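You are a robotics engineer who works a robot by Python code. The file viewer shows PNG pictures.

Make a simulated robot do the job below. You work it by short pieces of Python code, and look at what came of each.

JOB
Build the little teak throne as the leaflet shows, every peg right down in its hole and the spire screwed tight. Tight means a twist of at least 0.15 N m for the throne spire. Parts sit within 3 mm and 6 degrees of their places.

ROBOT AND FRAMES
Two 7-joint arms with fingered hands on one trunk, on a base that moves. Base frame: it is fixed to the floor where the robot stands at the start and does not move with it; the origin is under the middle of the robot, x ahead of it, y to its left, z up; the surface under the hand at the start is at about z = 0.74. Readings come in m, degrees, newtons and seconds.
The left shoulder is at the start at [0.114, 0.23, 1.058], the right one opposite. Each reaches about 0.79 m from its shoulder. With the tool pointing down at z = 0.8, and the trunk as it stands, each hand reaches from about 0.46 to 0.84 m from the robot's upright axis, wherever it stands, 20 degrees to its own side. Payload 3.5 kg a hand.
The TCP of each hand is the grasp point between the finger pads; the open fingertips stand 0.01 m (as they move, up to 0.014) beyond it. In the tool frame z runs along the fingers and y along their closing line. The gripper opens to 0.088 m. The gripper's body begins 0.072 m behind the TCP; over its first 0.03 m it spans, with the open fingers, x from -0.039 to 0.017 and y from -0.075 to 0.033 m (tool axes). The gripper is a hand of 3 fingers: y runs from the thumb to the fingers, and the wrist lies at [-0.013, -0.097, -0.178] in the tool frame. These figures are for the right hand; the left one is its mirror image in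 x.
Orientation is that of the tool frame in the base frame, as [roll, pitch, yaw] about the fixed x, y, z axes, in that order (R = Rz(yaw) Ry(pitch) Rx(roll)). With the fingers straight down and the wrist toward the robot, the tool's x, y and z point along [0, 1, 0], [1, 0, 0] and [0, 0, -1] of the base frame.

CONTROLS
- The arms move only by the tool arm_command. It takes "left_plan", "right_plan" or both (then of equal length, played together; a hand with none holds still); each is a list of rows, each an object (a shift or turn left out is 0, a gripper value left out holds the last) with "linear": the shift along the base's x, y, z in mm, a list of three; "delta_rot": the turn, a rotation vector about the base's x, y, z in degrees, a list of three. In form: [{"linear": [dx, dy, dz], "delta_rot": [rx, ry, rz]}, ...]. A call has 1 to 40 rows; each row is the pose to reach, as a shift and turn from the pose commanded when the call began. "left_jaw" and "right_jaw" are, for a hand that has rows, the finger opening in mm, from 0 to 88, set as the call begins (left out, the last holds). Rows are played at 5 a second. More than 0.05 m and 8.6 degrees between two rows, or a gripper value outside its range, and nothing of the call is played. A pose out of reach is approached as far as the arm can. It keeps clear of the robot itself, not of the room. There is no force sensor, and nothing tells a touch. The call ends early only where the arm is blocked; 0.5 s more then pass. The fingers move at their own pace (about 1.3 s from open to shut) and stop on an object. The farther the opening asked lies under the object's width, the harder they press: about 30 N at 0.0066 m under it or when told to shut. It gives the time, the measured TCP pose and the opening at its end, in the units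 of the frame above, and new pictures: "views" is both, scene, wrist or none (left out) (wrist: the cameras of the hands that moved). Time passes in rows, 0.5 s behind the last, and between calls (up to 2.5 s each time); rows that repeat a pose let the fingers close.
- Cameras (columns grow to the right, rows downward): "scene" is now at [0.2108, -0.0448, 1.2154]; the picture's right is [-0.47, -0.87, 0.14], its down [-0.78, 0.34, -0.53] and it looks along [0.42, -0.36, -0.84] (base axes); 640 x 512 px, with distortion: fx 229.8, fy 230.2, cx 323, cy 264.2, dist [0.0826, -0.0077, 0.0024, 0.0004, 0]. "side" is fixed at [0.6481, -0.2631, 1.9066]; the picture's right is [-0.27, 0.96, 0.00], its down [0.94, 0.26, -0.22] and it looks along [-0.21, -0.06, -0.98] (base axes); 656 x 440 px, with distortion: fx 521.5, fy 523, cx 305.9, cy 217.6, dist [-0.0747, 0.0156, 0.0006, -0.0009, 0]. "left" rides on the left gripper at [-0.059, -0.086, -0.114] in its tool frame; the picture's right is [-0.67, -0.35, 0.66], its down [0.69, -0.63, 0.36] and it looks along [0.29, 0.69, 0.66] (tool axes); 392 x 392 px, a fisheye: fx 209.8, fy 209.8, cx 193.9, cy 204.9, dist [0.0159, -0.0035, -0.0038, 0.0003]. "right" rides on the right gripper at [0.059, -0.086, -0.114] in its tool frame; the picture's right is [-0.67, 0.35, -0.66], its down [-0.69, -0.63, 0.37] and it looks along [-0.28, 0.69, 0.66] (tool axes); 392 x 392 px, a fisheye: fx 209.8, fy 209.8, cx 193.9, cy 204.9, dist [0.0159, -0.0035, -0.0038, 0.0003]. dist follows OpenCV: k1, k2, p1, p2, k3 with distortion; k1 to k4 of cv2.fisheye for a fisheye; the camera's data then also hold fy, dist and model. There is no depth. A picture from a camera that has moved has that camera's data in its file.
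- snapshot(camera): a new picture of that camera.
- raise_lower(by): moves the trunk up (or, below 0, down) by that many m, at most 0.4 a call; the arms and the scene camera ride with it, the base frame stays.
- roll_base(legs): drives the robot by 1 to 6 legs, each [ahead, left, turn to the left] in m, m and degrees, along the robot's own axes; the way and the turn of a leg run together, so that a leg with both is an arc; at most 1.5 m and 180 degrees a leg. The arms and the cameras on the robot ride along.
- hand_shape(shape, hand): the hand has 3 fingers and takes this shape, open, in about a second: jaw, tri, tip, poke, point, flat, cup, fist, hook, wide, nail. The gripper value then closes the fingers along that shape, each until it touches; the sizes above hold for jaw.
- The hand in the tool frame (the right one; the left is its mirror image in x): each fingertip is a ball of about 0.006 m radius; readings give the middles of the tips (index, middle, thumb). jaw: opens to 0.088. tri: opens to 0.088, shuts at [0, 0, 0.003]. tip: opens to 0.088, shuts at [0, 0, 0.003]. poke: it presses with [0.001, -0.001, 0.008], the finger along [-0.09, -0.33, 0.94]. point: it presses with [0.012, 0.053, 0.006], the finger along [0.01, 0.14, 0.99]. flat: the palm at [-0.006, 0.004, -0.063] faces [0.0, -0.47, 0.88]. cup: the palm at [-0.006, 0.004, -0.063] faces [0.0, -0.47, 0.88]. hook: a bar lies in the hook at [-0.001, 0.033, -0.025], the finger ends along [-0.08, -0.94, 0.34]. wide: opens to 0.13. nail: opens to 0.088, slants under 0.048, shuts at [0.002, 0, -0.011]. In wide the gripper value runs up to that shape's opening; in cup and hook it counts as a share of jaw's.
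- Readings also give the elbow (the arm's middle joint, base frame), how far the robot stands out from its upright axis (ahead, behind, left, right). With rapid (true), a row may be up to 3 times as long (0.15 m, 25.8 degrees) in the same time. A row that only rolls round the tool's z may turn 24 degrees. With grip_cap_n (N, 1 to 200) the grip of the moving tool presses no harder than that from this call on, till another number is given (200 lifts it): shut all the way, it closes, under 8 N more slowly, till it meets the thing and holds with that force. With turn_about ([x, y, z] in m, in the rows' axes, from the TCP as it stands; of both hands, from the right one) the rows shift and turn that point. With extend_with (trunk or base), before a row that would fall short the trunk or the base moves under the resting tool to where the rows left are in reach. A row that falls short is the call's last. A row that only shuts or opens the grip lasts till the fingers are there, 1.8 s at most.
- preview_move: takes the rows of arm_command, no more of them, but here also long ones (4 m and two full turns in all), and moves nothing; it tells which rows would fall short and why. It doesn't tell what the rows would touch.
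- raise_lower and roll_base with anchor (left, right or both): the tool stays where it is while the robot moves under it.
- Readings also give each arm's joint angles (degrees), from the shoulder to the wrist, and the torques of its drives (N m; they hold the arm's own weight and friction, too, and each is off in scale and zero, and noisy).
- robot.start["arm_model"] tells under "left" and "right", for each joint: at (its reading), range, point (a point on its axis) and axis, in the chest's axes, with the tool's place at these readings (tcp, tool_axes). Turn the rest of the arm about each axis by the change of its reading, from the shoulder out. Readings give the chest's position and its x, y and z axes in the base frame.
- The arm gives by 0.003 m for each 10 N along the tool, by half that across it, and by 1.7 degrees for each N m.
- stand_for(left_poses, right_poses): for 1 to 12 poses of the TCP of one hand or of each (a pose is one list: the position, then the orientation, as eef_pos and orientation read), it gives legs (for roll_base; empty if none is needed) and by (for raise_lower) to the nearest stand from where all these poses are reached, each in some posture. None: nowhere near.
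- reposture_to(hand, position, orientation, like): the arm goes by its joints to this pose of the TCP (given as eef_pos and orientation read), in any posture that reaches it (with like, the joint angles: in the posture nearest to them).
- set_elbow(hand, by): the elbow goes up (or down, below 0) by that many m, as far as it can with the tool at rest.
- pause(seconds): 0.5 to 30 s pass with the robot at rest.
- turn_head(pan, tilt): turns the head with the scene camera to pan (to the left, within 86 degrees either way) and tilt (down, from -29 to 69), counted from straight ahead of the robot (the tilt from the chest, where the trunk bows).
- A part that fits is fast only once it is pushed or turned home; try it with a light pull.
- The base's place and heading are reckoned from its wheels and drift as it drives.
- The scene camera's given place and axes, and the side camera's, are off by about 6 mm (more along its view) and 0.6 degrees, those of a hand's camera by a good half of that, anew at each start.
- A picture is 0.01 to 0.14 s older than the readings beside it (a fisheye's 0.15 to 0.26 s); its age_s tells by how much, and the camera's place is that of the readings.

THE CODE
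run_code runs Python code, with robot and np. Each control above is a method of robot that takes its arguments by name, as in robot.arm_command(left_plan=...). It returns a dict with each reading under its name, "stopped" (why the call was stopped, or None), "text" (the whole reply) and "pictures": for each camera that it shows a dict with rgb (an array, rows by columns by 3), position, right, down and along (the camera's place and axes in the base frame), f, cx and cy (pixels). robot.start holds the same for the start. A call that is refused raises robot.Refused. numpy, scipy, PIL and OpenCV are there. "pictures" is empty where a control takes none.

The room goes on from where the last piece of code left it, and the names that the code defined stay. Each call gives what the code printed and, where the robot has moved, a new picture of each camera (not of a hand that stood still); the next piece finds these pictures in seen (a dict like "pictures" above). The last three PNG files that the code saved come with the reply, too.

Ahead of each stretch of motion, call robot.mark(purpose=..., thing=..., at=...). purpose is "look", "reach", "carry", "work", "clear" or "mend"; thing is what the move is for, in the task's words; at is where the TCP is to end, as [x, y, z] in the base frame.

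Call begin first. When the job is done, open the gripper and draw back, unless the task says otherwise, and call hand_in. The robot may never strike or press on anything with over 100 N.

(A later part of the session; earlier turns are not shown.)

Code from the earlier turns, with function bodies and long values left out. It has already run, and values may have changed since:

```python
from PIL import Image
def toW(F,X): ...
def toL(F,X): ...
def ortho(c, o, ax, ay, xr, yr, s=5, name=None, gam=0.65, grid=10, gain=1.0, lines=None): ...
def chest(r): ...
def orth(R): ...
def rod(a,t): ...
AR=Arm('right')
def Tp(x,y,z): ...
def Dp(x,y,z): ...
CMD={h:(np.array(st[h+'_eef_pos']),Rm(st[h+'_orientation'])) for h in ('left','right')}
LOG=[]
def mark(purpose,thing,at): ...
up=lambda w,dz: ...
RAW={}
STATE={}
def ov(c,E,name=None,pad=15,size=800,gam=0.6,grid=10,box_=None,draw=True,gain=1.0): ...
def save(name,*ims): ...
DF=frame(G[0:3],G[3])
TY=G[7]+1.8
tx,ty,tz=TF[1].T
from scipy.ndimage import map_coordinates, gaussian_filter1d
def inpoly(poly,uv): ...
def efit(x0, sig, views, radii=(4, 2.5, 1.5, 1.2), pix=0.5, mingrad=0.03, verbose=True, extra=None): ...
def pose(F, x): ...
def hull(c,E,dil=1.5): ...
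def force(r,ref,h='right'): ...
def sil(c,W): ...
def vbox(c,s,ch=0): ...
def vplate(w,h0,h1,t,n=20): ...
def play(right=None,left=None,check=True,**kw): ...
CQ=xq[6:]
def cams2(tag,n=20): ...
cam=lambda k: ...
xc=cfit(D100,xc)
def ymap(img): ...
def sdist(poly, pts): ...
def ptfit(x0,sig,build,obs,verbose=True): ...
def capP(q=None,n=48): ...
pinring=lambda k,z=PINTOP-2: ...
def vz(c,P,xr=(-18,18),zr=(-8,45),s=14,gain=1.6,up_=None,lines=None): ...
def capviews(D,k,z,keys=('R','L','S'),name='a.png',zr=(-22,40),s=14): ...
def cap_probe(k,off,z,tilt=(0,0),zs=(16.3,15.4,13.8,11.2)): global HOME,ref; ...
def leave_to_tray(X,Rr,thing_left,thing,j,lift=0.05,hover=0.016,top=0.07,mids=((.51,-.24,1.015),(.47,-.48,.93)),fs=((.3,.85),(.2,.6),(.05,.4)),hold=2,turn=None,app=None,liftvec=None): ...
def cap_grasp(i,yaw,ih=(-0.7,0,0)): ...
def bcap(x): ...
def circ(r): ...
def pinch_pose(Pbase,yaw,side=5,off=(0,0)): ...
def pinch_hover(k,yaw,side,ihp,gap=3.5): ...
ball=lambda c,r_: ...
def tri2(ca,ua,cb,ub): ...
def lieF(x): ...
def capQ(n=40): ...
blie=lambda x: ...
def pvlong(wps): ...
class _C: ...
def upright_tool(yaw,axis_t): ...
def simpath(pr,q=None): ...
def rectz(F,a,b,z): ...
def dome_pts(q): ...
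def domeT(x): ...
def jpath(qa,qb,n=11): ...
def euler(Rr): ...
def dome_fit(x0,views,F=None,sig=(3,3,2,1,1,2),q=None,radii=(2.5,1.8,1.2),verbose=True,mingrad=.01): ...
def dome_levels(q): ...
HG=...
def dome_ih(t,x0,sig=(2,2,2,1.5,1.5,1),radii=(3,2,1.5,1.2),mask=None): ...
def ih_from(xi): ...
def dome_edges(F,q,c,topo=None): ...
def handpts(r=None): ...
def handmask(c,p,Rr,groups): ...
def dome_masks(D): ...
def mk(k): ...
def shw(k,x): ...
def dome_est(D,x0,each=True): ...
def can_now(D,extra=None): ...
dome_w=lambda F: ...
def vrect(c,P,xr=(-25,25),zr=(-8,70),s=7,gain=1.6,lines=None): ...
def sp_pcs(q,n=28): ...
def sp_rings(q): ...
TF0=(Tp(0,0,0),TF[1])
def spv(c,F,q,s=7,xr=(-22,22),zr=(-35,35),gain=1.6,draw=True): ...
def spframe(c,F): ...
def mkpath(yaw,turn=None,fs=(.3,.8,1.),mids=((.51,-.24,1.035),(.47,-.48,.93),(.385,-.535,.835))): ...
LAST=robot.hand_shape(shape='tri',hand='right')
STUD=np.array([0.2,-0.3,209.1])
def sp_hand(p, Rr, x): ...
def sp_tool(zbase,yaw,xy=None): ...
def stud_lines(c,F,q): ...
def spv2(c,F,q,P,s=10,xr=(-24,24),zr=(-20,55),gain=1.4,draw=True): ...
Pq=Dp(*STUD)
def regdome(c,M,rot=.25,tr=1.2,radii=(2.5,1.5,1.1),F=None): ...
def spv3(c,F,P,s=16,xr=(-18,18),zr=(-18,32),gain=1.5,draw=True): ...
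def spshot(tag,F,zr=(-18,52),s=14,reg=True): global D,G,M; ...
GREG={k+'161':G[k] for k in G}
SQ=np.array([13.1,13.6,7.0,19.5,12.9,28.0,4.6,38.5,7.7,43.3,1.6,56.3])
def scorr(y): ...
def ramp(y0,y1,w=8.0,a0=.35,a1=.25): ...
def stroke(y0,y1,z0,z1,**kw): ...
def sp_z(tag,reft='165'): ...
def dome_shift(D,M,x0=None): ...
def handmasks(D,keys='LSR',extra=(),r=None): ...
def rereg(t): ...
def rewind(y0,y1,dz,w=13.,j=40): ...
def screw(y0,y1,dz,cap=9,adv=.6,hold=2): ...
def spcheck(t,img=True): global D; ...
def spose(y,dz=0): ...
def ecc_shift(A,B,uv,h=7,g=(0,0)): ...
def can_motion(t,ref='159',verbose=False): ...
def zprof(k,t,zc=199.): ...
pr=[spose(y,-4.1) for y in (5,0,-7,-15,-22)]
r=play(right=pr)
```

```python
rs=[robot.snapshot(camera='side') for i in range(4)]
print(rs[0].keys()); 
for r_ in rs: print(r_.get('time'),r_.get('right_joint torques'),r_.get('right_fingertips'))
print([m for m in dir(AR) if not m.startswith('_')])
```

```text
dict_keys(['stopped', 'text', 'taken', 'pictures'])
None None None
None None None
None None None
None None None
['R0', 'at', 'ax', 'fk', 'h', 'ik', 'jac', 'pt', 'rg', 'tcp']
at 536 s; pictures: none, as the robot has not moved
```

```python
def links(q,ch):
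    Rc=orth(ch[1]); p=ch[0].copy(); Rr=Rc.copy(); P=[];A=[];Rs=[]
    for i in range(7):
        P.append(p+Rr@AR.pt[i]); A.append(Rr@AR.ax[i]); Ri=rod(AR.ax[i],np.radians(q[i]-AR.at[i])); p=p+Rr@(AR.pt[i]-Ri@AR.pt[i]); Rr=Rr@Ri; Rs.append(Rr)
    return np.array(P),np.array(A),Rs
gv=np.array([0,0,-9.81])
RS=[r_ for r_,_ in LOG if 'right_joint torques' in r_]
Q=np.array([r_['right_joint angles'] for r_ in RS]); TQ=np.array([r_['right_joint torques'] for r_ in RS]); TT=np.array([r_['time'] for r_ in RS])
def regr(q,ch,i):
    P,A,Rs=links(q,ch); out=[1.]
    for j in range(i,7): out+=[A[i]@np.cross(Rs[j][:,k],gv) for k in range(3)]
    return out
GM={}; RES=np.zeros_like(TQ)
for i in range(7):
    X=np.array([regr(Q[n],chest(RS[n]),i) for n in range(len(RS))]); y=TQ[:,i]; w=np.ones(len(y)); w[TT>437]=0.0
    for it in range(20):
        b=np.linalg.solve((X.T*w)@X+1e-4*np.eye(X.shape[1]),(X.T*w)@y); e=y-X@b; s=1.48*np.median(abs(e[TT<=437])); w=(TT<=437)/(1+(e/s/2)**2)
    GM[i]=b; RES[:,i]=e; print(i+1,'sigma',round(s,3))
SG=np.array([1.48*np.median(abs(RES[TT<=437,i])) for i in range(7)])
def wrench(r_,sg=None):
    q=r_['right_joint angles']; ch=chest(r_); e=np.array([r_['right_joint torques'][i]-np.array(regr(q,ch,i))@GM[i] for i in range(7)])
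    J,_,_=AR.jac(q,ch); w=1/(np.array([.25,.25,.2,.15,.08,.08,.03]) if sg is None else sg)
    Am=np.vstack([J.T*w[:,None],np.diag([1/20]*3+[1/.12,1/.12,1/1.])]); F=np.linalg.lstsq(Am,np.r_[e*w,np.zeros(6)],rcond=None)[0]; sd=np.sqrt(np.diag(np.linalg.inv(Am.T@Am)))
    return F.round(2),e.round(2),sd.round(2)
for r_ in RS:
    if r_['time']>430: F,e,sd=wrench(r_); print(r_['time'],round((r_['right_orientation'][2]-90+90)%360-90),r_['right_gripper_width'],F,e)
print(sd)
```

```text
1 sigma 0.478
2 sigma 0.47
3 sigma 0.212
4 sigma 0.251
5 sigma 0.083
6 sigma 0.065
7 sigma 0.036
434.6 118 0.0199 [-0.71 -0.83  0.25  0.2  -0.03 -0.09] [-0.35  0.63  0.38  0.18  0.1   0.2   0.02]
435.0 118 0.0199 [ 0.07 -0.61  0.72  0.06  0.09  0.02] [ 0.07  0.3   0.2  -0.18  0.16  0.06  0.02]
436.1 118 0.0199 [-0.05  0.32  0.11  0.06  0.03 -0.01] [-0.15 -0.11  0.24 -0.    0.08  0.13  0.01]
437.0 118 0.0207 [-0.83 -0.5  -1.05 -0.    0.05  0.01] [-0.35 -0.06 -0.59  0.15  0.11 -0.09  0.04]
437.6 118 0.0208 [ 0.33 -0.01 -4.07  0.01  0.14  0.08] [-1.73 -0.58 -1.45 -0.13 -0.17 -0.36 -0.03]
440.4 40 0.0202 [ 0.26 -0.7  -4.31 -0.11 -0.11 -0.15] [-1.49 -0.27 -1.89  0.36  0.03 -0.49 -0.02]
443.5 -45 0.02 [-1.55  0.35 -3.61 -0.05 -0.03 -0.06] [-1.11 -1.28 -0.52  1.01  0.58  0.39 -0.03]
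448.3 122 0.0394 [ 0.11  0.39 -0.95  0.02  0.05 -0.  ] [-0.36 -0.21 -0.35 -0.05 -0.01  0.01  0.01]
455.0 -52 0.0188 [-0.25  1.13 -2.78 -0.06 -0.01  0.06] [-0.98 -1.11 -0.    0.55  0.25  0.28 -0.08]
459.9 122 0.0401 [ 0.36  0.56 -0.35 -0.07  0.07  0.05] [ 0.07 -0.37 -0.32 -0.15  0.03 -0.03  0.01]
466.4 -52 0.0178 [-0.16  0.75  2.13  0.01 -0.08  0.05] [ 1.26  0.21  0.47 -0.34 -0.24 -0.03  0.02]
471.3 122 0.0389 [-0.22 -1.01 -0.35  0.13  0.01 -0.04] [-0.51  0.51  0.03  0.01 -0.   -0.01 -0.  ]
477.9 -52 0.0186 [ 0.69  1.01 -0.88 -0.03 -0.11  0.  ] [ 0.19 -0.45 -0.14  0.01 -0.18  0.17  0.07]
482.6 122 0.0397 [ 0.27  0.33 -0.25 -0.02  0.02  0.01] [ 0.14 -0.02 -0.33 -0.07 -0.02  0.03 -0.  ]
488.8 -52 0.0203 [-0.14  1.46 -1.15 -0.09  0.03 -0.12] [ 0.   -0.95 -0.17  0.04  0.23  0.28  0.05]
493.7 122 0.0383 [-0.13 -0.23 -0.92  0.08  0.05  0.01] [-0.71 -0.09 -0.09 -0.01  0.02 -0.03 -0.  ]
500.1 -52 0.0201 [-0.55  0.38  2.   -0.09  0.03 -0.1 ] [ 1.06 -0.13  0.08 -0.39  0.04 -0.12  0.03]
504.9 122 0.0393 [-1.    0.37 -1.04  0.01 -0.13 -0.12] [-0.16 -0.03 -0.4   0.41 -0.09  0.09  0.05]
508.5 72 0.0173 [ 0.1  -0.54  1.59  0.12 -0.04 -0.07] [ 0.17  0.68  0.88 -0.18 -0.1   0.21  0.06]
511.6 10 0.0167 [-0.23  0.28  5.16 -0.02 -0.02 -0.02] [ 2.17  0.72  1.69 -0.71 -0.46 -0.08  0.05]
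513.5 -4 0.0153 [-0.4   0.81  1.61 -0.08  0.03 -0.04] [ 1.   -0.23  0.41 -0.23 -0.03  0.04  0.01]
516.3 -52 0.0161 [-0.24 -0.39  2.03  0.11  0.05  0.  ] [ 0.72  0.81  0.27 -0.32 -0.06 -0.04  0.02]
521.4 122 0.0389 [-0.52 -0.03 -1.24  0.09 -0.03 -0.12] [-0.62  0.12 -0.3   0.16 -0.06  0.08  0.05]
527.7 -52 0.0179 [-0.45  0.88  2.33 -0.04 -0.06 -0.04] [ 1.38  0.03  0.41 -0.4  -0.14 -0.04  0.06]
531.8 28 0.0389 [ 0.51  1.08 -0.79 -0.05  0.01 -0.08] [-0.38 -0.49 -0.02 -0.11  0.    0.02  0.07]
534.7 8 0.0145 [ 0.07 -0.34  0.71  0.05  0.09  0.08] [-0.    0.28  0.3  -0.15  0.03  0.04 -0.03]
536.2 -22 0.0133 [-0.09  0.17  4.42 -0.07  0.03 -0.09] [ 2.    0.64  0.79 -0.88 -0.32 -0.27  0.06]
[0.52 0.6  0.5  0.1  0.09 0.07]
at 536 s; pictures: none, as the robot has not moved
```

```python
def spose2(y,dz,o): w=spose(y,dz); return (w[0]+np.array(o)/1000,w[1])
pr=[spose2(y,-4.7,[1.2,.4,0]) for y in (-25,-30,-37)]; mark('work','spire',pr[-1][0])
r=play(right=pr,rj=0,grip_cap_n=35); print('  tips',(np.array(r['right_fingertips'])*1000).round(1).tolist(),r['right_joint angles'],*wrench(r)[:2])
spcheck('183'); print(can_motion('183'))
```

```text
t=537.3 right pos [ 0.5001 -0.0108  0.9891] err [ 0.4 -0.3 -0.9] rot [-0.08  0.06 -0.  ] w 14.0 tq [12.21, 5.55, 4.75, -3.38, -0.46, -0.35, -0.05] stop None
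  tips [[7.1, 11.9, 3.8], [-9.2, 14.3, 3.0], [1.2, -17.6, 2.8]] [147.5, 37.0, -103.1, 102.5, 133.0, -107.0, 158.4] [-1.07 -0.91  2.3   0.1  -0.01  0.09] [ 0.76  0.79  0.54 -0.03 -0.06 -0.13 -0.04]
L 14 [ 0.1   2.08  0.37 -0.31 -0.15 -0.08] 0.08
S 9 [-0.34  0.48  0.56 -0.02  0.    0.02] 0.14
183 dome [  1.96  -1.11 158.16  -0.38  -0.14  -0.37] top shift base [-1.33 -0.8   0.16]
   L [198.9, 197.35, 198.1] S [197.9, 197.5, 198.2]
(array([-1.21, -1.06, -0.49, -0.21]), 7, np.float64(0.07))
at 537 s; pictures: scene, right, side, b.png
```

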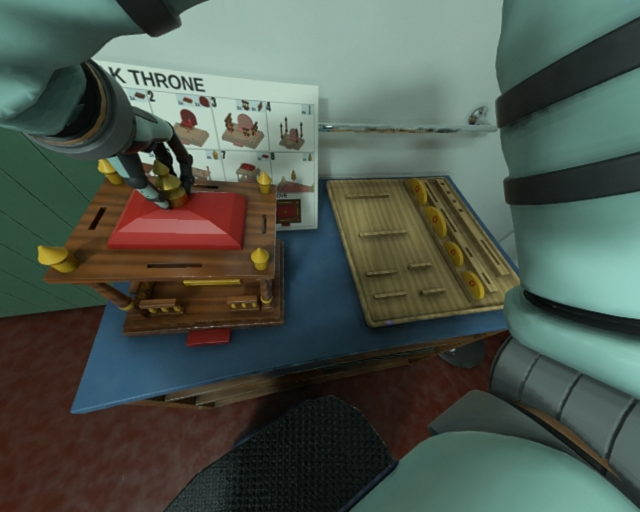

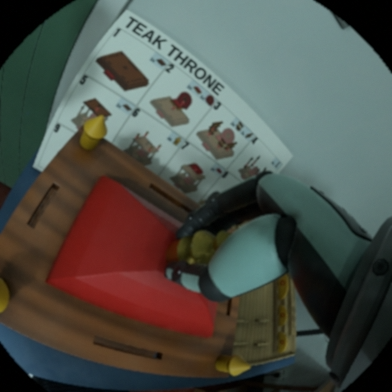

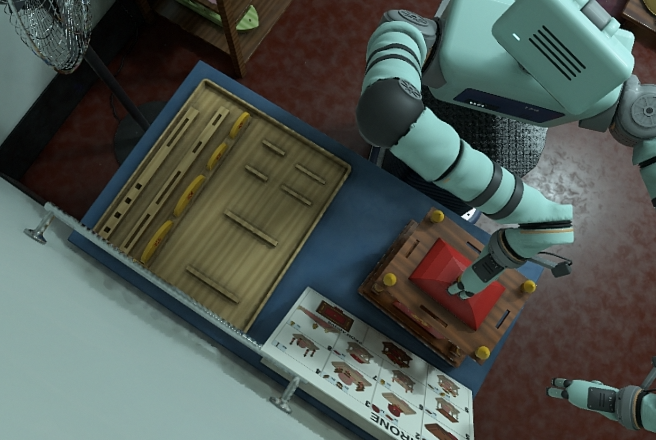

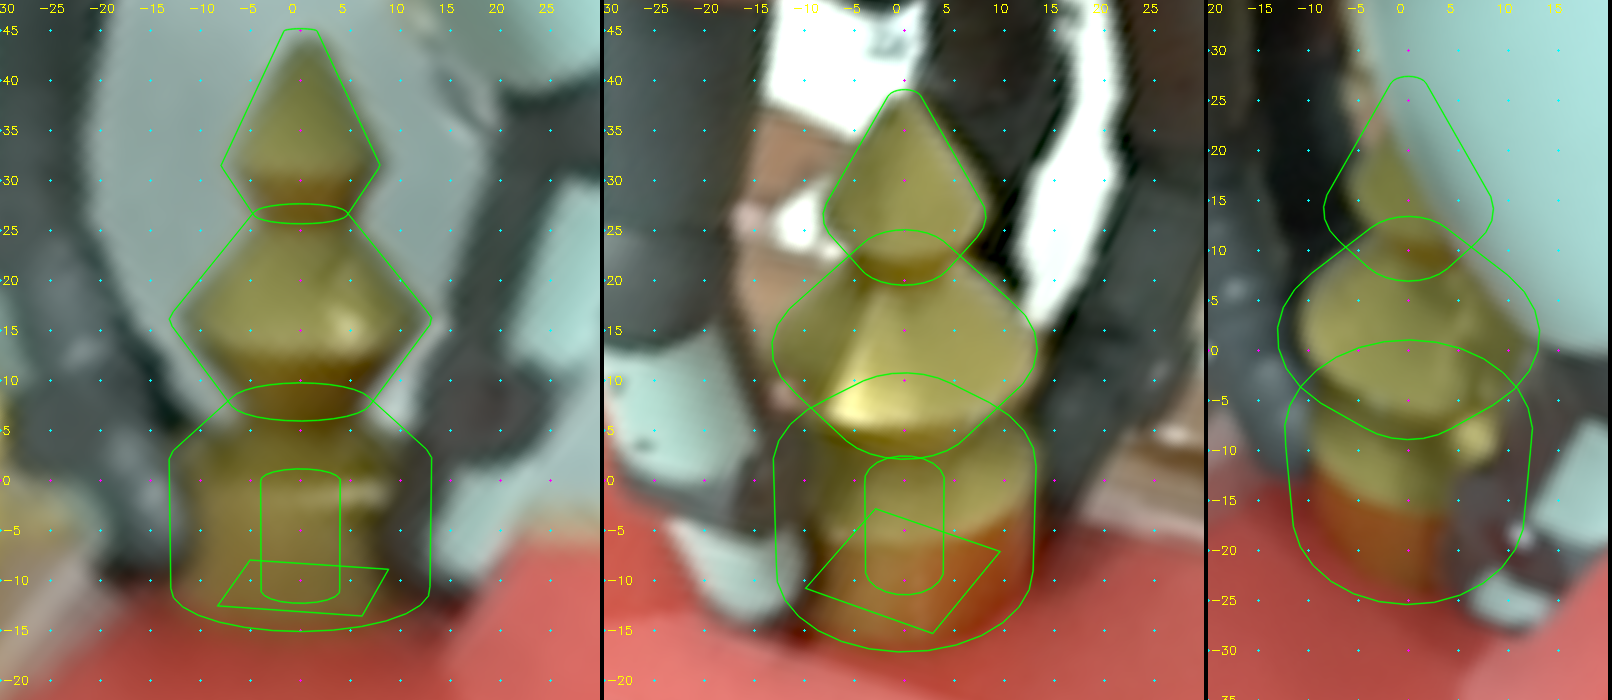

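```python
IHS=np.array([0.0009,0.0004,0])
def st_(t):
    r=LAST; F,e,_=wrench(r); spcheck(t); cm=can_motion(t)[0]; print('  >> wrench',F,'J7',e[6],'canopy',cm); return F,e,cm
r0=rewind(-37,122,-3.8); print(wrench(r0)[:2])
r=screw(122,72,-3.8,cap=24,adv=.4); F,e,cm=st_('184')
```

```text
t=541.8 right pos [ 0.5003 -0.0135  0.9921] err [ 0.5 -0.5  1.2] rot [0.08 0.05 0.  ] w 38.7 tq [15.03, 4.11, 5.55, -0.28, 0.19, 0.36, 0.01] stop None
(array([ 0.4 ,  0.15, -0.4 , -0.01,  0.06,  0.  ]), array([ 0.03,  0.02, -0.42, -0.19, -0.01,  0.  ,  0.02]))
t=545.2 right pos [ 0.4989 -0.0123  0.9901] err [ 0.1 -0.3 -0.7] rot [ 0.03  0.1  -0.1 ] w 16.2 tq [13.69, 4.52, 6.2, -1.15, -0.15, 0.39, -0.04] stop None
  tips [[7.0, 13.6, 2.6], [-6.3, 13.8, 4.0], [-0.7, -15.4, 2.5]] [105.6, 56.3, -59.9, 106.8, 122.6, -77.5, 26.5]
L 12 [-0.44  0.61 -0.03 -0.28 -0.16 -0.05] 0.06
S 9 [-0.68  0.58  0.27 -0.02 -0.05  0.05] 0.15
184 dome [  1.65   0.63 157.85  -0.31   0.19  -0.37] top shift base [ 0.24 -1.41 -0.15]
   L [197.65, 198.8, 197.6] S [197.6, 197.55, 198.1]
  >> wrench [-0.18 -1.04  0.85  0.06 -0.04  0.01] J7 -0.03 canopy [ 0.24 -0.99 -0.34  0.11]
at 545 s; pictures: scene, right, side, b.png
```

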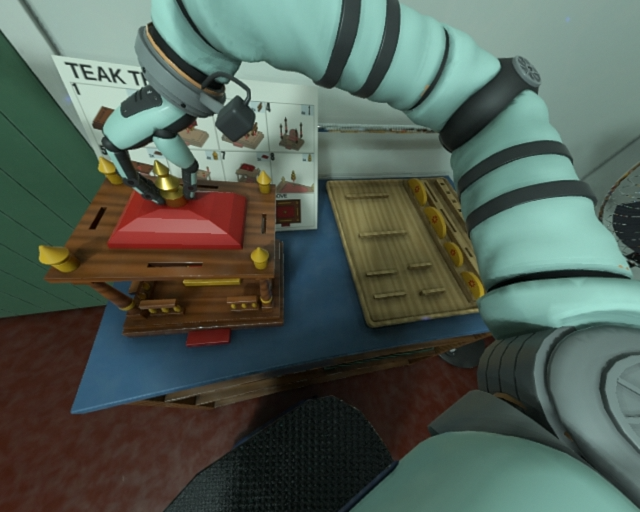

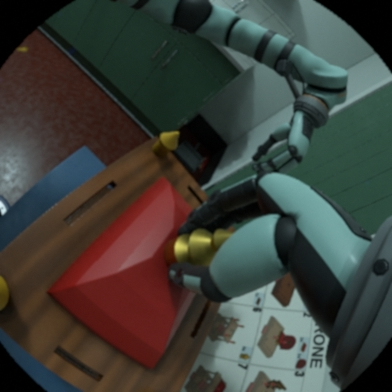

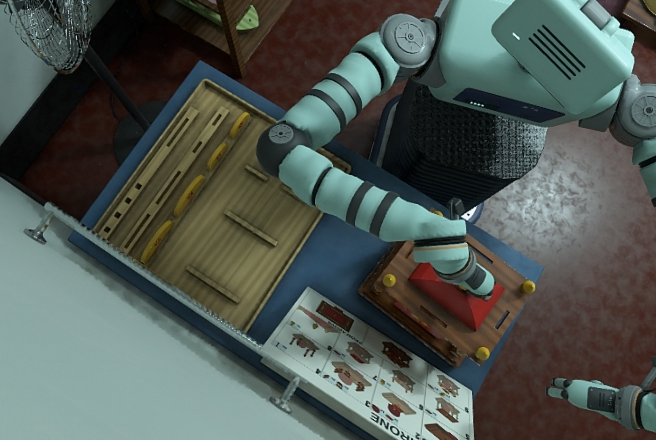

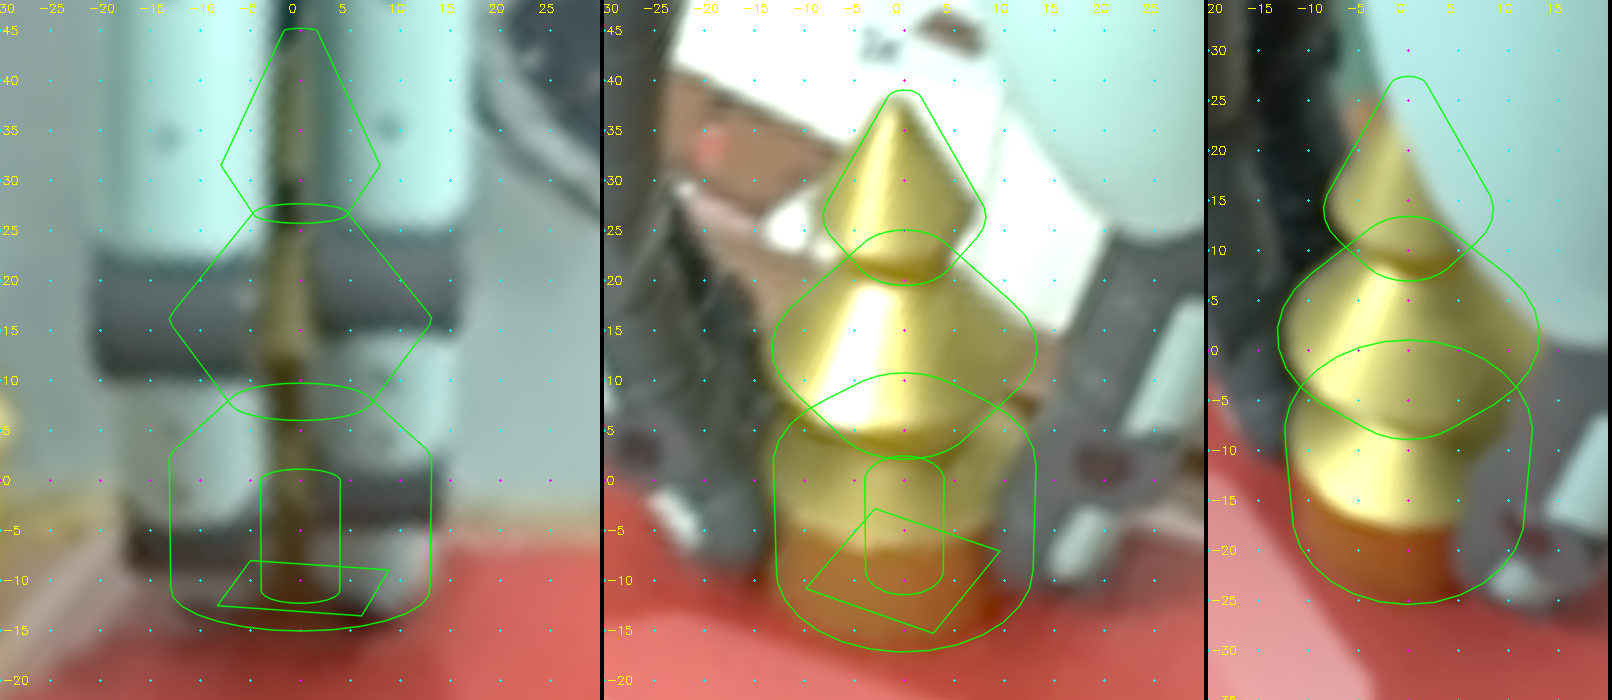

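```python
for t,(y0,y1,dz) in (('185',(72,12,-4.0)),('186',(12,-52,-4.3))):
    r=screw(y0,y1,dz,cap=24,adv=.6,hold=0); F,e,cm=st_(t)
    if cm[2]<-1.3 or F[5]<-.17 or r['stopped']: break
```

```text
t=547.9 right pos [ 0.4983 -0.0102  0.9918] err [0.3 0.9 1.3] rot [ 0.31 -0.03  0.6 ] w 15.1 tq [11.51, 3.3, 4.98, -2.03, -0.13, 0.12, 0.2] stop None
  tips [[7.1, 11.9, 2.3], [-7.4, 13.6, 2.5], [-5.2, -15.5, 1.2]] [127.6, 53.3, -81.5, 116.3, 106.2, -91.6, 109.9]
L 12 [-0.23 -0.15  0.85 -0.11 -0.15 -0.06] 0.06
S 9 [-0.22 -1.54  0.5   0.15  0.01  0.12] 0.12
185 dome [  1.5    0.92 159.14   0.3    0.19  -4.9 ] top shift base [ 0.13 -1.19  1.14]
   L [196.65, 196.95, 197.3] S [198.1, 197.95, 199.65]
  >> wrench [-1.31 -0.37 -1.21  0.06 -0.02 -0.25] J7 0.21 canopy [-1.07  1.15 -3.45 -0.58]
at 548 s; pictures: scene, right, side, b.png
```

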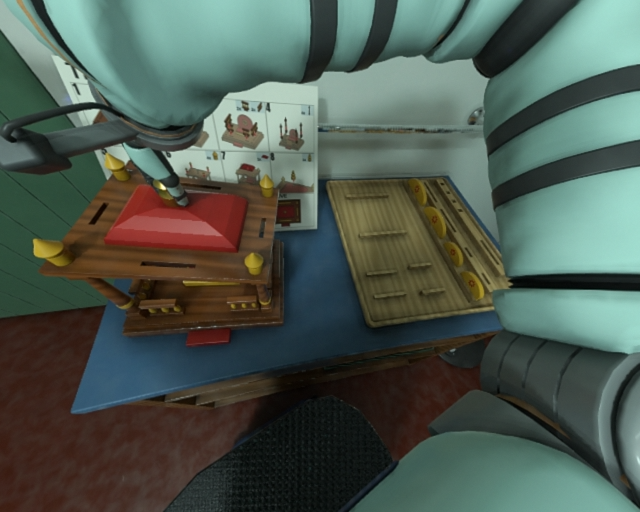

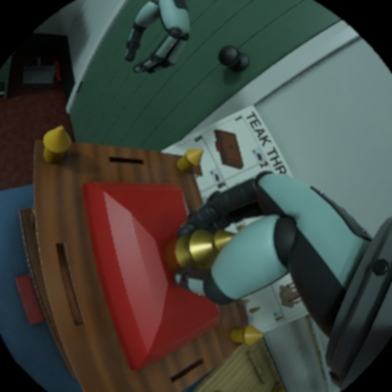

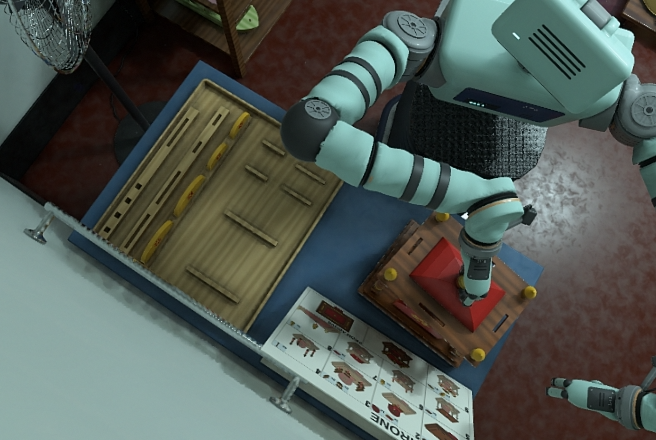

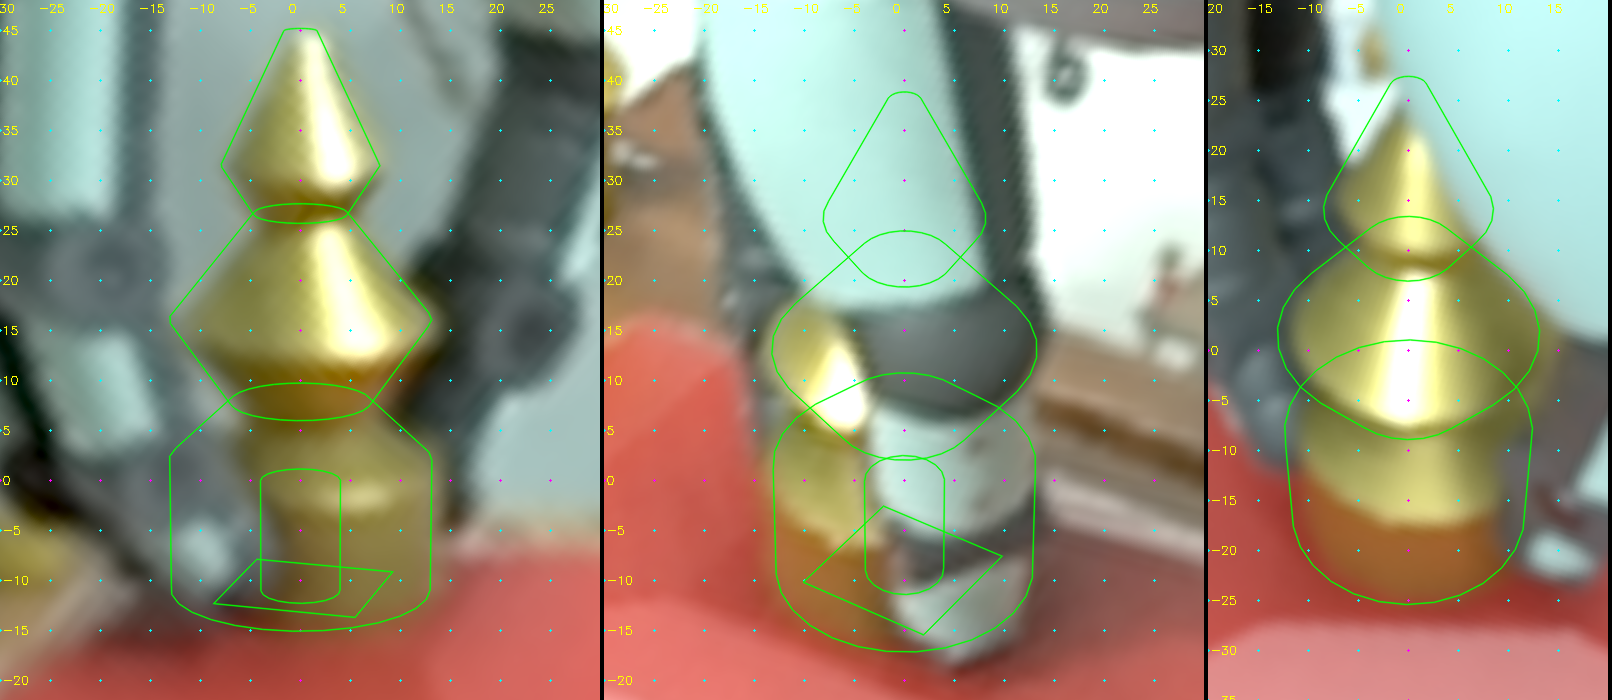

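```python
pr=[spose(10.5,-4.3),spose(9,-4.3)]; mark('work','spire',pr[-1][0])
r=play(right=pr,rj=0,grip_cap_n=27); print('  tips',(np.array(r['right_fingertips'])*1000).round(1).tolist(),wrench(r)[:2])
D=cams2('186'); sph=[toW(pose(DF,[0,0,197,0,0,0]),np.vstack(sp_pcs(SQ))*[1.25,1.25,1]/1000)]
M,_=handmasks(D,extra=sph); dome_shift(D,M,[1.5,.9,159,0,0,-5])
```

```text
t=548.7 right pos [ 0.4973 -0.0123  0.9906] err [-0.7 -1.2  0.2] rot [0.3  0.05 0.5 ] w 14.1 tq [11.86, 2.15, 5.14, -2.41, -0.1, 0.27, 0.25] stop None
  tips [[8.9, 13.9, 3.0], [-2.6, 14.0, 2.7], [-2.1, -16.7, 2.7]] (array([-0.62,  2.26, -1.3 , -0.12,  0.05, -0.34]), array([-0.05, -1.11, -0.34,  0.06,  0.35,  0.31,  0.26]))
L 12 [-0.22 -0.14  1.11 -0.12 -0.12 -0.1 ] 0.07
S 9 [-0.02 -0.73  0.52  0.09  0.03  0.08] 0.13
dome [ -0.31  -1.82 159.21   0.61   0.07  -4.43] top shift base [-1.87  1.74  1.2 ]
at 549 s; pictures: scene, right, side
```

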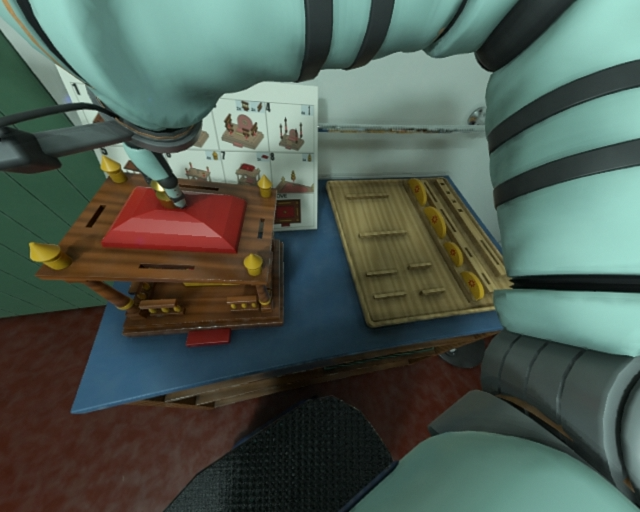

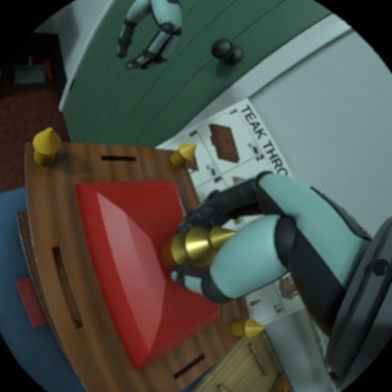

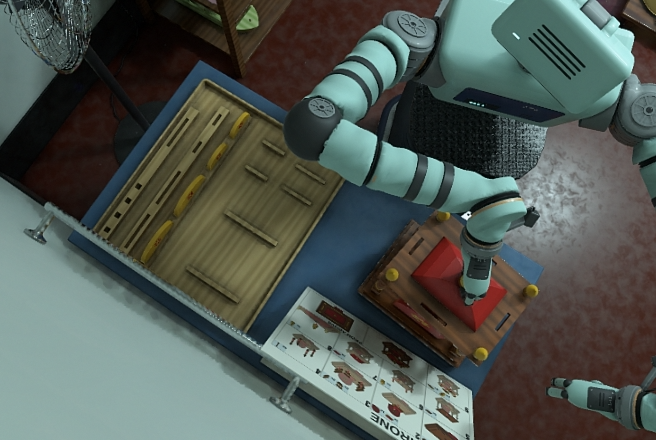

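```python
pr=[spose(y,-4.5) for y in (11,14,17)]; mark('clear','spire',Dp(0,0,275))
r=play(right=pr); print(wrench(r)[:2])
D=cams2('187'); M,_=handmasks(D,extra=sph); dome_shift(D,M,[0,0,158.5,0,0,-1])
```

```text
t=549.9 right pos [ 0.4977 -0.0134  0.991 ] err [-0.3 -2.3  0.8] rot [ 0.35 -0.1  -0.  ] w 11.8 tq [11.65, 2.14, 5.23, -1.55, -0.09, 0.52, 0.15] stop None
(array([-1.48,  2.05, -2.06,  0.03, -0.05, -0.12]), array([-0.35, -1.05, -0.37,  0.78,  0.35,  0.51,  0.16]))
L 13 [-0.23 -0.78  1.03 -0.08 -0.13 -0.05] 0.09
S 9 [ 0.03 -0.4   0.61  0.04  0.05  0.07] 0.11
dome [ -4.9   -2.95 158.88   0.15  -0.44  -2.91] top shift base [-0.63  6.62  0.88]
at 550 s; pictures: scene, right, side
```

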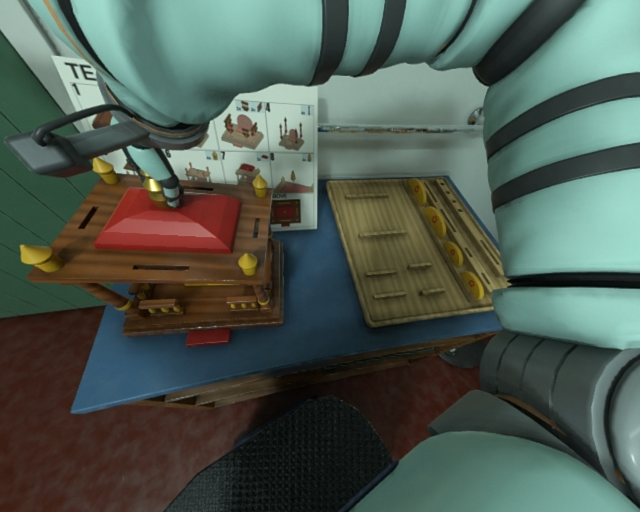

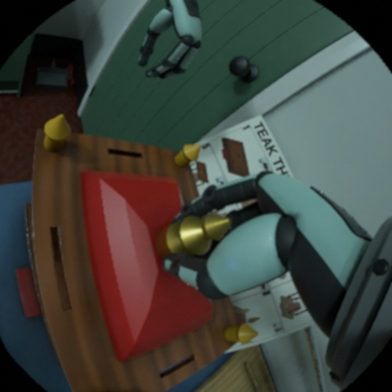

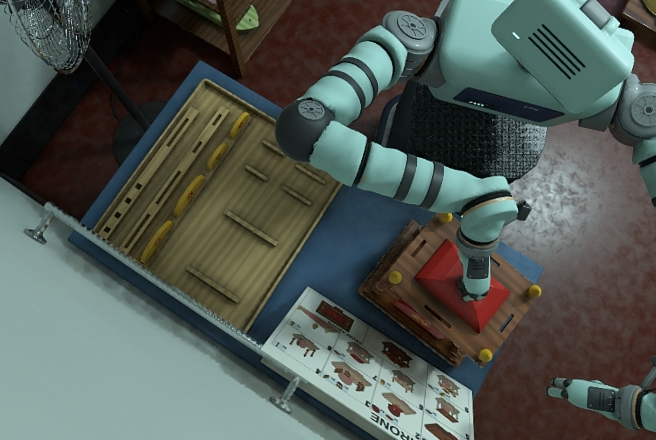

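```python
c0=CMD['right']; r=play(right=[c0,c0,up(c0,.003),up(c0,.010),up(c0,.016)],rj=46)
spcheck('188'); print(can_motion('188',verbose=True))
```

```text
t=552.8 right pos [ 0.4971 -0.0089  1.0068] err [-0.9  2.2  0.6] rot [-0.03  0.1   0.1 ] w 46.4 tq [11.63, 2.76, 5.53, -2.25, -0.48, 0.05, 0.01] stop None
L 13 [-0.38  0.26  0.48 -0.2  -0.16 -0.07] 0.08
S 11 [-0.62  0.03  0.33  0.02 -0.03  0.04] 0.11
188 dome [  0.38   0.38 157.91  -0.09   0.16  -0.4 ] top shift base [ 0.36 -0.06 -0.09]
   L [196.6, 197.05, 197.6] S [197.45, 196.9, 195.8]
T 75 105 [0.22 0.06] 0.997
T 75 -105 [ 0.28 -0.36] 0.947
T -75 105 [0.17 0.04] 0.997
T -75 -105 [-0.1   0.15] 0.997
S 75 105 [-0.37  0.12] 0.997
S 75 -105 [0.33 0.16] 0.941
S -75 105 [-0.16 -0.07] 0.998
S -75 -105 [ 0.01 -0.31] 0.996
L 75 105 [-0.02  0.96] 0.943
L -75 105 [0.2  0.35] 0.997
(array([ 0.09,  0.28,  0.1 , -0.08]), 10, np.float64(0.07))
at 553 s; pictures: scene, right, side, b.png
```

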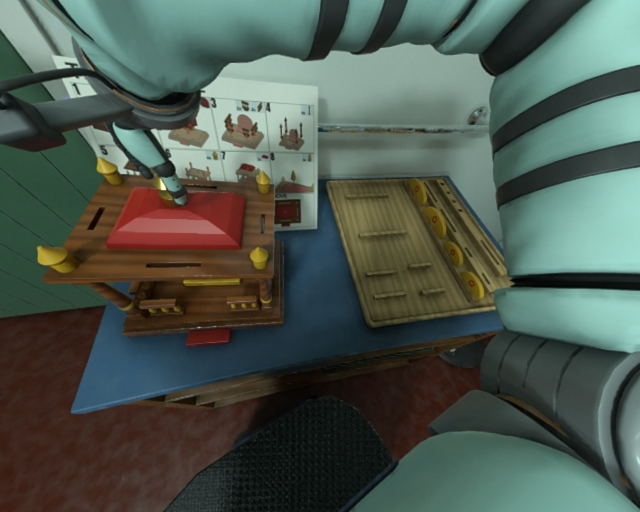

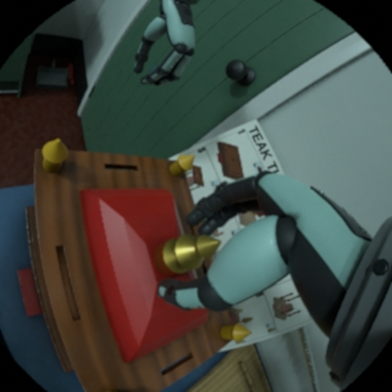

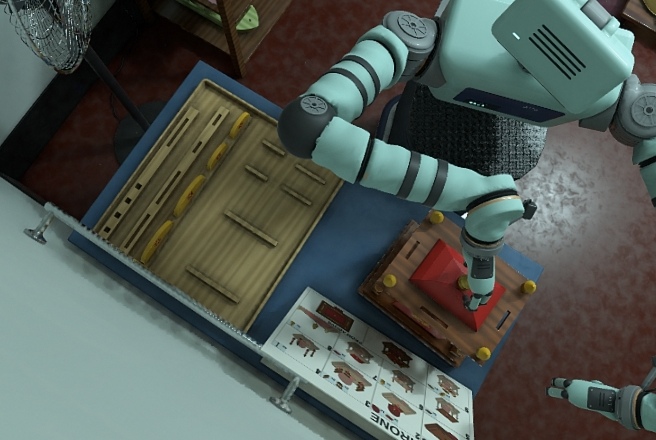

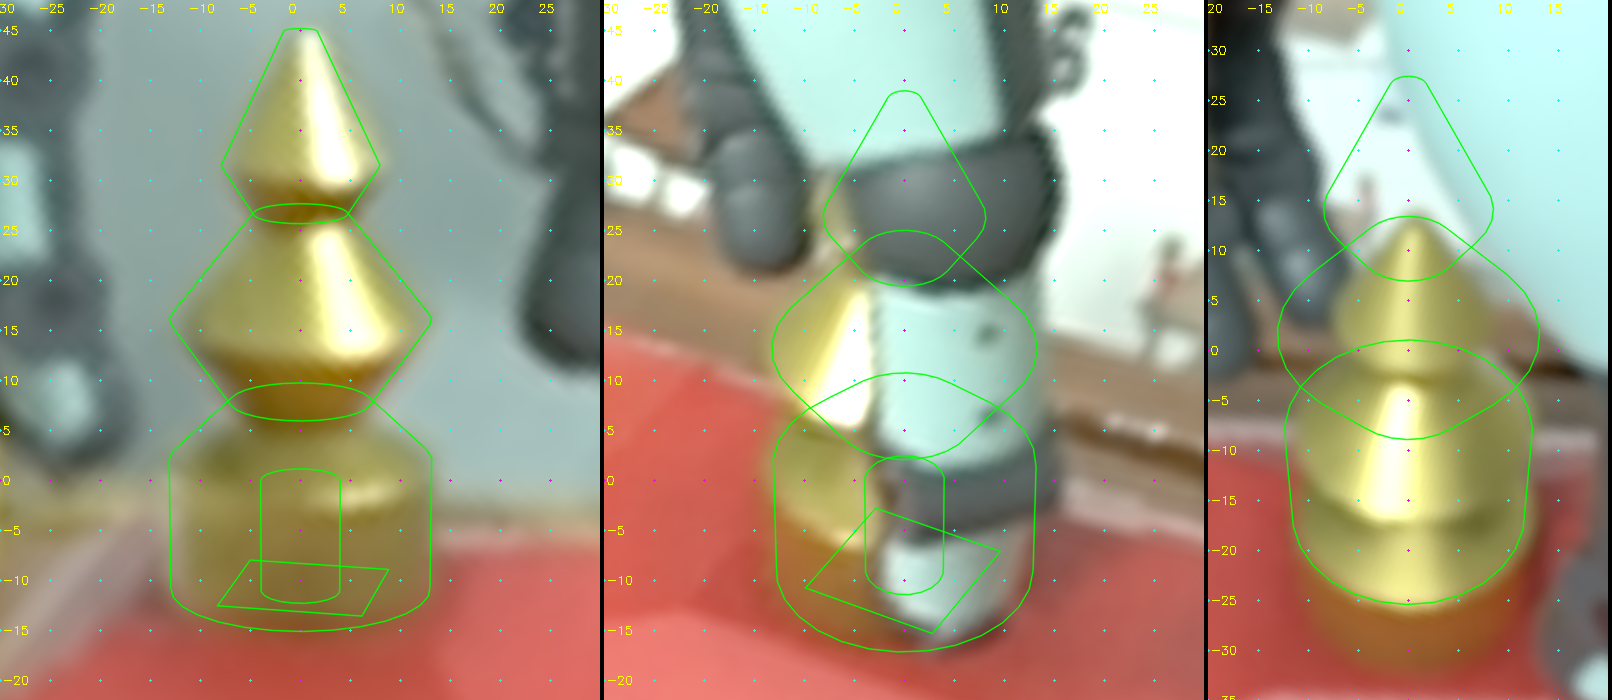

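```python
print(CQ,xc)
ims=[]
for k,x_ in (('R157',-256),('R160',-256),('R134',-256),('R130',-256)):
    yy=-151.5 if k in ('R157','R160') else -161
    ims.append(ortho(cam(k),Tp(x_,yy,762.7),tx,[0,0,1],(-48,48),(-8,36),s=8,gain=1.8,grid=5))
Image.fromarray(np.vstack([np.hstack(ims[:2]),np.hstack(ims[2:])])).save('a.png')
L_=[]
for nm,P_ in (('long far',Tp(67,-156,778)),('long near',Tp(-57,-156,778)),('short',Tp(-167,-156,775))):
    L_=[]
    for k in RAW:
        if k[0]!='R': continue
        c=cam(k); d=P_-c.p; dist=np.linalg.norm(d); uv=c.proj(P_[None])[0]
        if 20<uv[0]<372 and 20<uv[1]<372 and dist<0.24 and not(uv[0]>215 and 170<uv[1]<330): L_.append((round(float(dist),3),k,round(np.degrees(np.arcsin(-d[2]/dist))),round(np.degrees(np.arctan2(d[1],d[0]))-TY)))
    print(nm,sorted(L_))
```

```text
[  7.949   59.1563  39.7575   4.7228 244.39   183.6766] [  0.295    0.0167 158.8841  -0.2449   0.0367   0.0067]
long far [(0.152, 'R35', 79, -141), (0.172, 'R34', 83, -131)]
long near [(0.144, 'R117', 40, 14), (0.148, 'R118', 42, 14), (0.151, 'R122', 39, 21), (0.153, 'R123', 39, 21), (0.154, 'R116', 44, 14), (0.161, 'R121', 44, 21), (0.161, 'R124', 43, 21), (0.175, 'R119', 50, 16), (0.175, 'R120', 50, 16), (0.177, 'R28', 65, 194)]
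short [(0.122, 'R109', 50, -57), (0.123, 'R110', 50, -57), (0.13, 'R111', 49, -60), (0.134, 'R107', 45, -74), (0.134, 'R108', 45, -74), (0.142, 'R112', 52, -60), (0.146, 'R106', 49, -76), (0.161, 'R21', 63, 196), (0.167, 'R24', 83, -57), (0.176, 'R20', 67, 197), (0.231, 'R10', 73, 146)]
at 553 s; pictures: a.png
```

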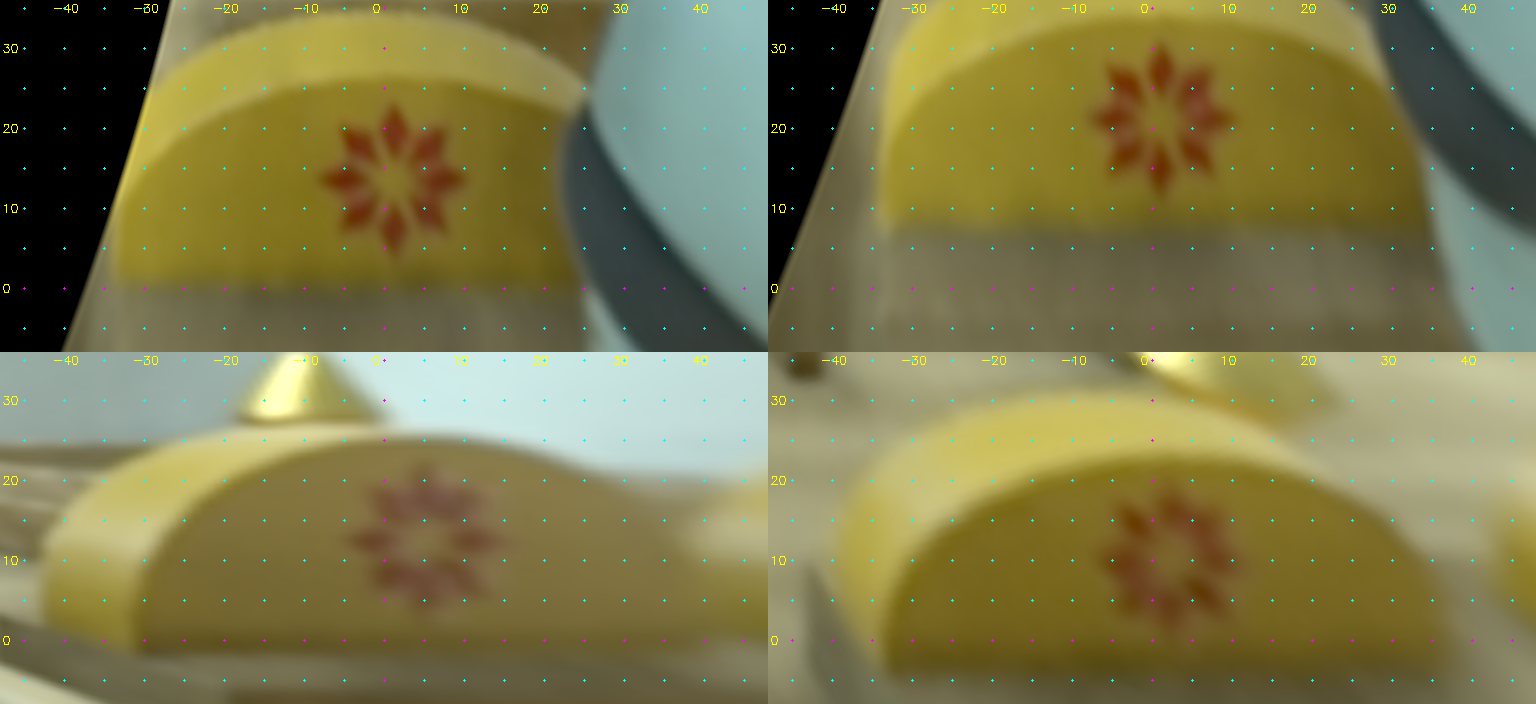

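```python
NA=18
def crest_prof(q):
    w,h0,h1=q[:3]; a=np.linspace(0,np.pi,NA+1); return np.r_[[[w/2,0]],np.c_[w/2*np.cos(a),h0+(h1-h0)*np.sin(a)],[[-w/2,0]]]
def crest_pcs(q):
    w,h0,h1,t,tl,tt,th=q; return [vplate(w,h0,h1,t,NA),vbox((0,0,-th/2),(tl,tt,th))]
def crest_edges(F,q,c,topo=None,tab=True):
    w,h0,h1,t,tl,tt,th=q; pr=crest_prof(q); n=len(pr)
    P=lambda i,s:[pr[i%n][0],s*t/2,pr[i%n][1]]
    T_=lambda a,b,z:[a*tl/2,b*tt/2,-th*z]
    if topo is None:
        cl=toL(F,c.p)*1000; s=np.sign(cl[1]); face=abs(cl[1])>t/2; topo=[]; vis=[]
        for i in range(n):
            d=pr[(i+1)%n]-pr[i]; nn=np.array([d[1],-d[0]]); vis.append(nn@(cl[[0,2]]-pr[i])>0)
        for i in range(n):
            if np.linalg.norm(pr[(i+1)%n]-pr[i])<1e-3: continue
            if face or vis[i]: topo.append(('P',(i,s),(i+1,s)))
            if vis[i]: topo.append(('P',(i,-s),(i+1,-s)))
            if vis[i]!=vis[i-1]: topo.append(('P',(i,s),(i,-s)))
        if tab:
            sx=np.sign(cl[0]); tb=[]
            if abs(cl[1])>tt/2: tb+=[((-1,s,1),(1,s,1)),((-sx,s,0),(-sx,s,1))]
            if abs(cl[0])>tl/2: tb+=[((sx,-1,1),(sx,1,1)),((sx,-s,0),(sx,-s,1))]
            if abs(cl[1])<=tt/2 or abs(cl[0])<=tl/2: tb+=[((sx,s,0),(sx,s,1))]
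            Hh=hull(c,sil(c,[toW(F,crest_pcs(q)[0]/1000)]),0.8)
            for a,b in tb:
                u_=np.linspace(0,1,41); X=np.outer(1-u_,T_(*a))+np.outer(u_,T_(*b)); ok=~inpoly(Hh,c.proj(toW(F,X/1000)))
                if ok.sum()>3: topo.append(('T',a,b,u_[ok][0],u_[ok][-1]))
    E=[]
    for e in topo:
        if e[0]=='P': E.append(toW(F,np.array([P(*e[1]),P(*e[2])])/1000))
        else:
            A,B=np.array(T_(*e[1])),np.array(T_(*e[2])); E.append(toW(F,np.array([A+(B-A)*e[3],A+(B-A)*e[4]])/1000))
    return E,topo
QS=np.array([70,1,26,9,39,4.2,13.5]); QL=np.array([110,1,32,9,58.5,4.2,13.5])
def crest_fit(x0,q,views,F,sig=(3,3,3,2,2,2),radii=(3,2,1.3),tab=True,mingrad=.008,verbose=False):
    def mk(c):
        topo=crest_edges(pose(F,x0),q,c,tab=tab)[1]; return lambda x:(c,crest_edges(pose(F,x),q,c,topo)[0])
    return efit(x0,sig,[(mk(c),m) for c,m in views],radii=radii,mingrad=mingrad,verbose=verbose)
def crest_fitq(x0,q0,c,m,F=TF0):
    topo=crest_edges(pose(F,x0),q0,c,tab=False)[1]
    fn=lambda x:(c,crest_edges(pose(F,np.r_[x[:2],762.7,0,0,x[2]]),np.r_[x[3:7],q0[4:]],c,topo)[0])
    return efit(np.r_[x0[:2],0,q0[:4]],[3,3,1,2,2,2,2],[(fn,m)],radii=(4,2.5,1.5,1.2),mingrad=.006,verbose=False)
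ims=[]
for k,x_,q in (('R107',-165,QS),('R109',-165,QS),('R157',-255,QS),('R117',-55,QL),('R119',-55,QL),('R122',-55,QL)):
    c=cam(k); x=crest_fitq(np.array([x_,-156,762.7,0,0,0]),q,c,[HG]); print(k,x.round(2))
    ims.append(ov(c,crest_edges(pose(TF0,np.r_[x[:2],762.7,0,0,x[2]]),np.r_[x[3:7],q[4:]],c,tab=False)[0],size=500,gain=1.5,pad=8))
save('a.png',*ims[:3]); save('b.png',*ims[3:])
```

```text
R107 [-164.77 -156.62    0.44   69.56    5.86   26.45   10.34]
R109 [-166.2  -156.43    0.66   70.39    4.4    26.01   10.07]
R157 [-254.47 -157.03    0.45   70.26    4.52   26.06   10.32]
R117 [ -54.2  -157.07    0.14  110.25    3.39   35.18    9.7 ]
R119 [ -53.16 -155.59    0.36  111.52    3.93   34.77    9.97]
R122 [ -55.85 -156.83    0.13  109.11    3.46   34.37    9.57]
at 553 s; pictures: a.png, b.png
```

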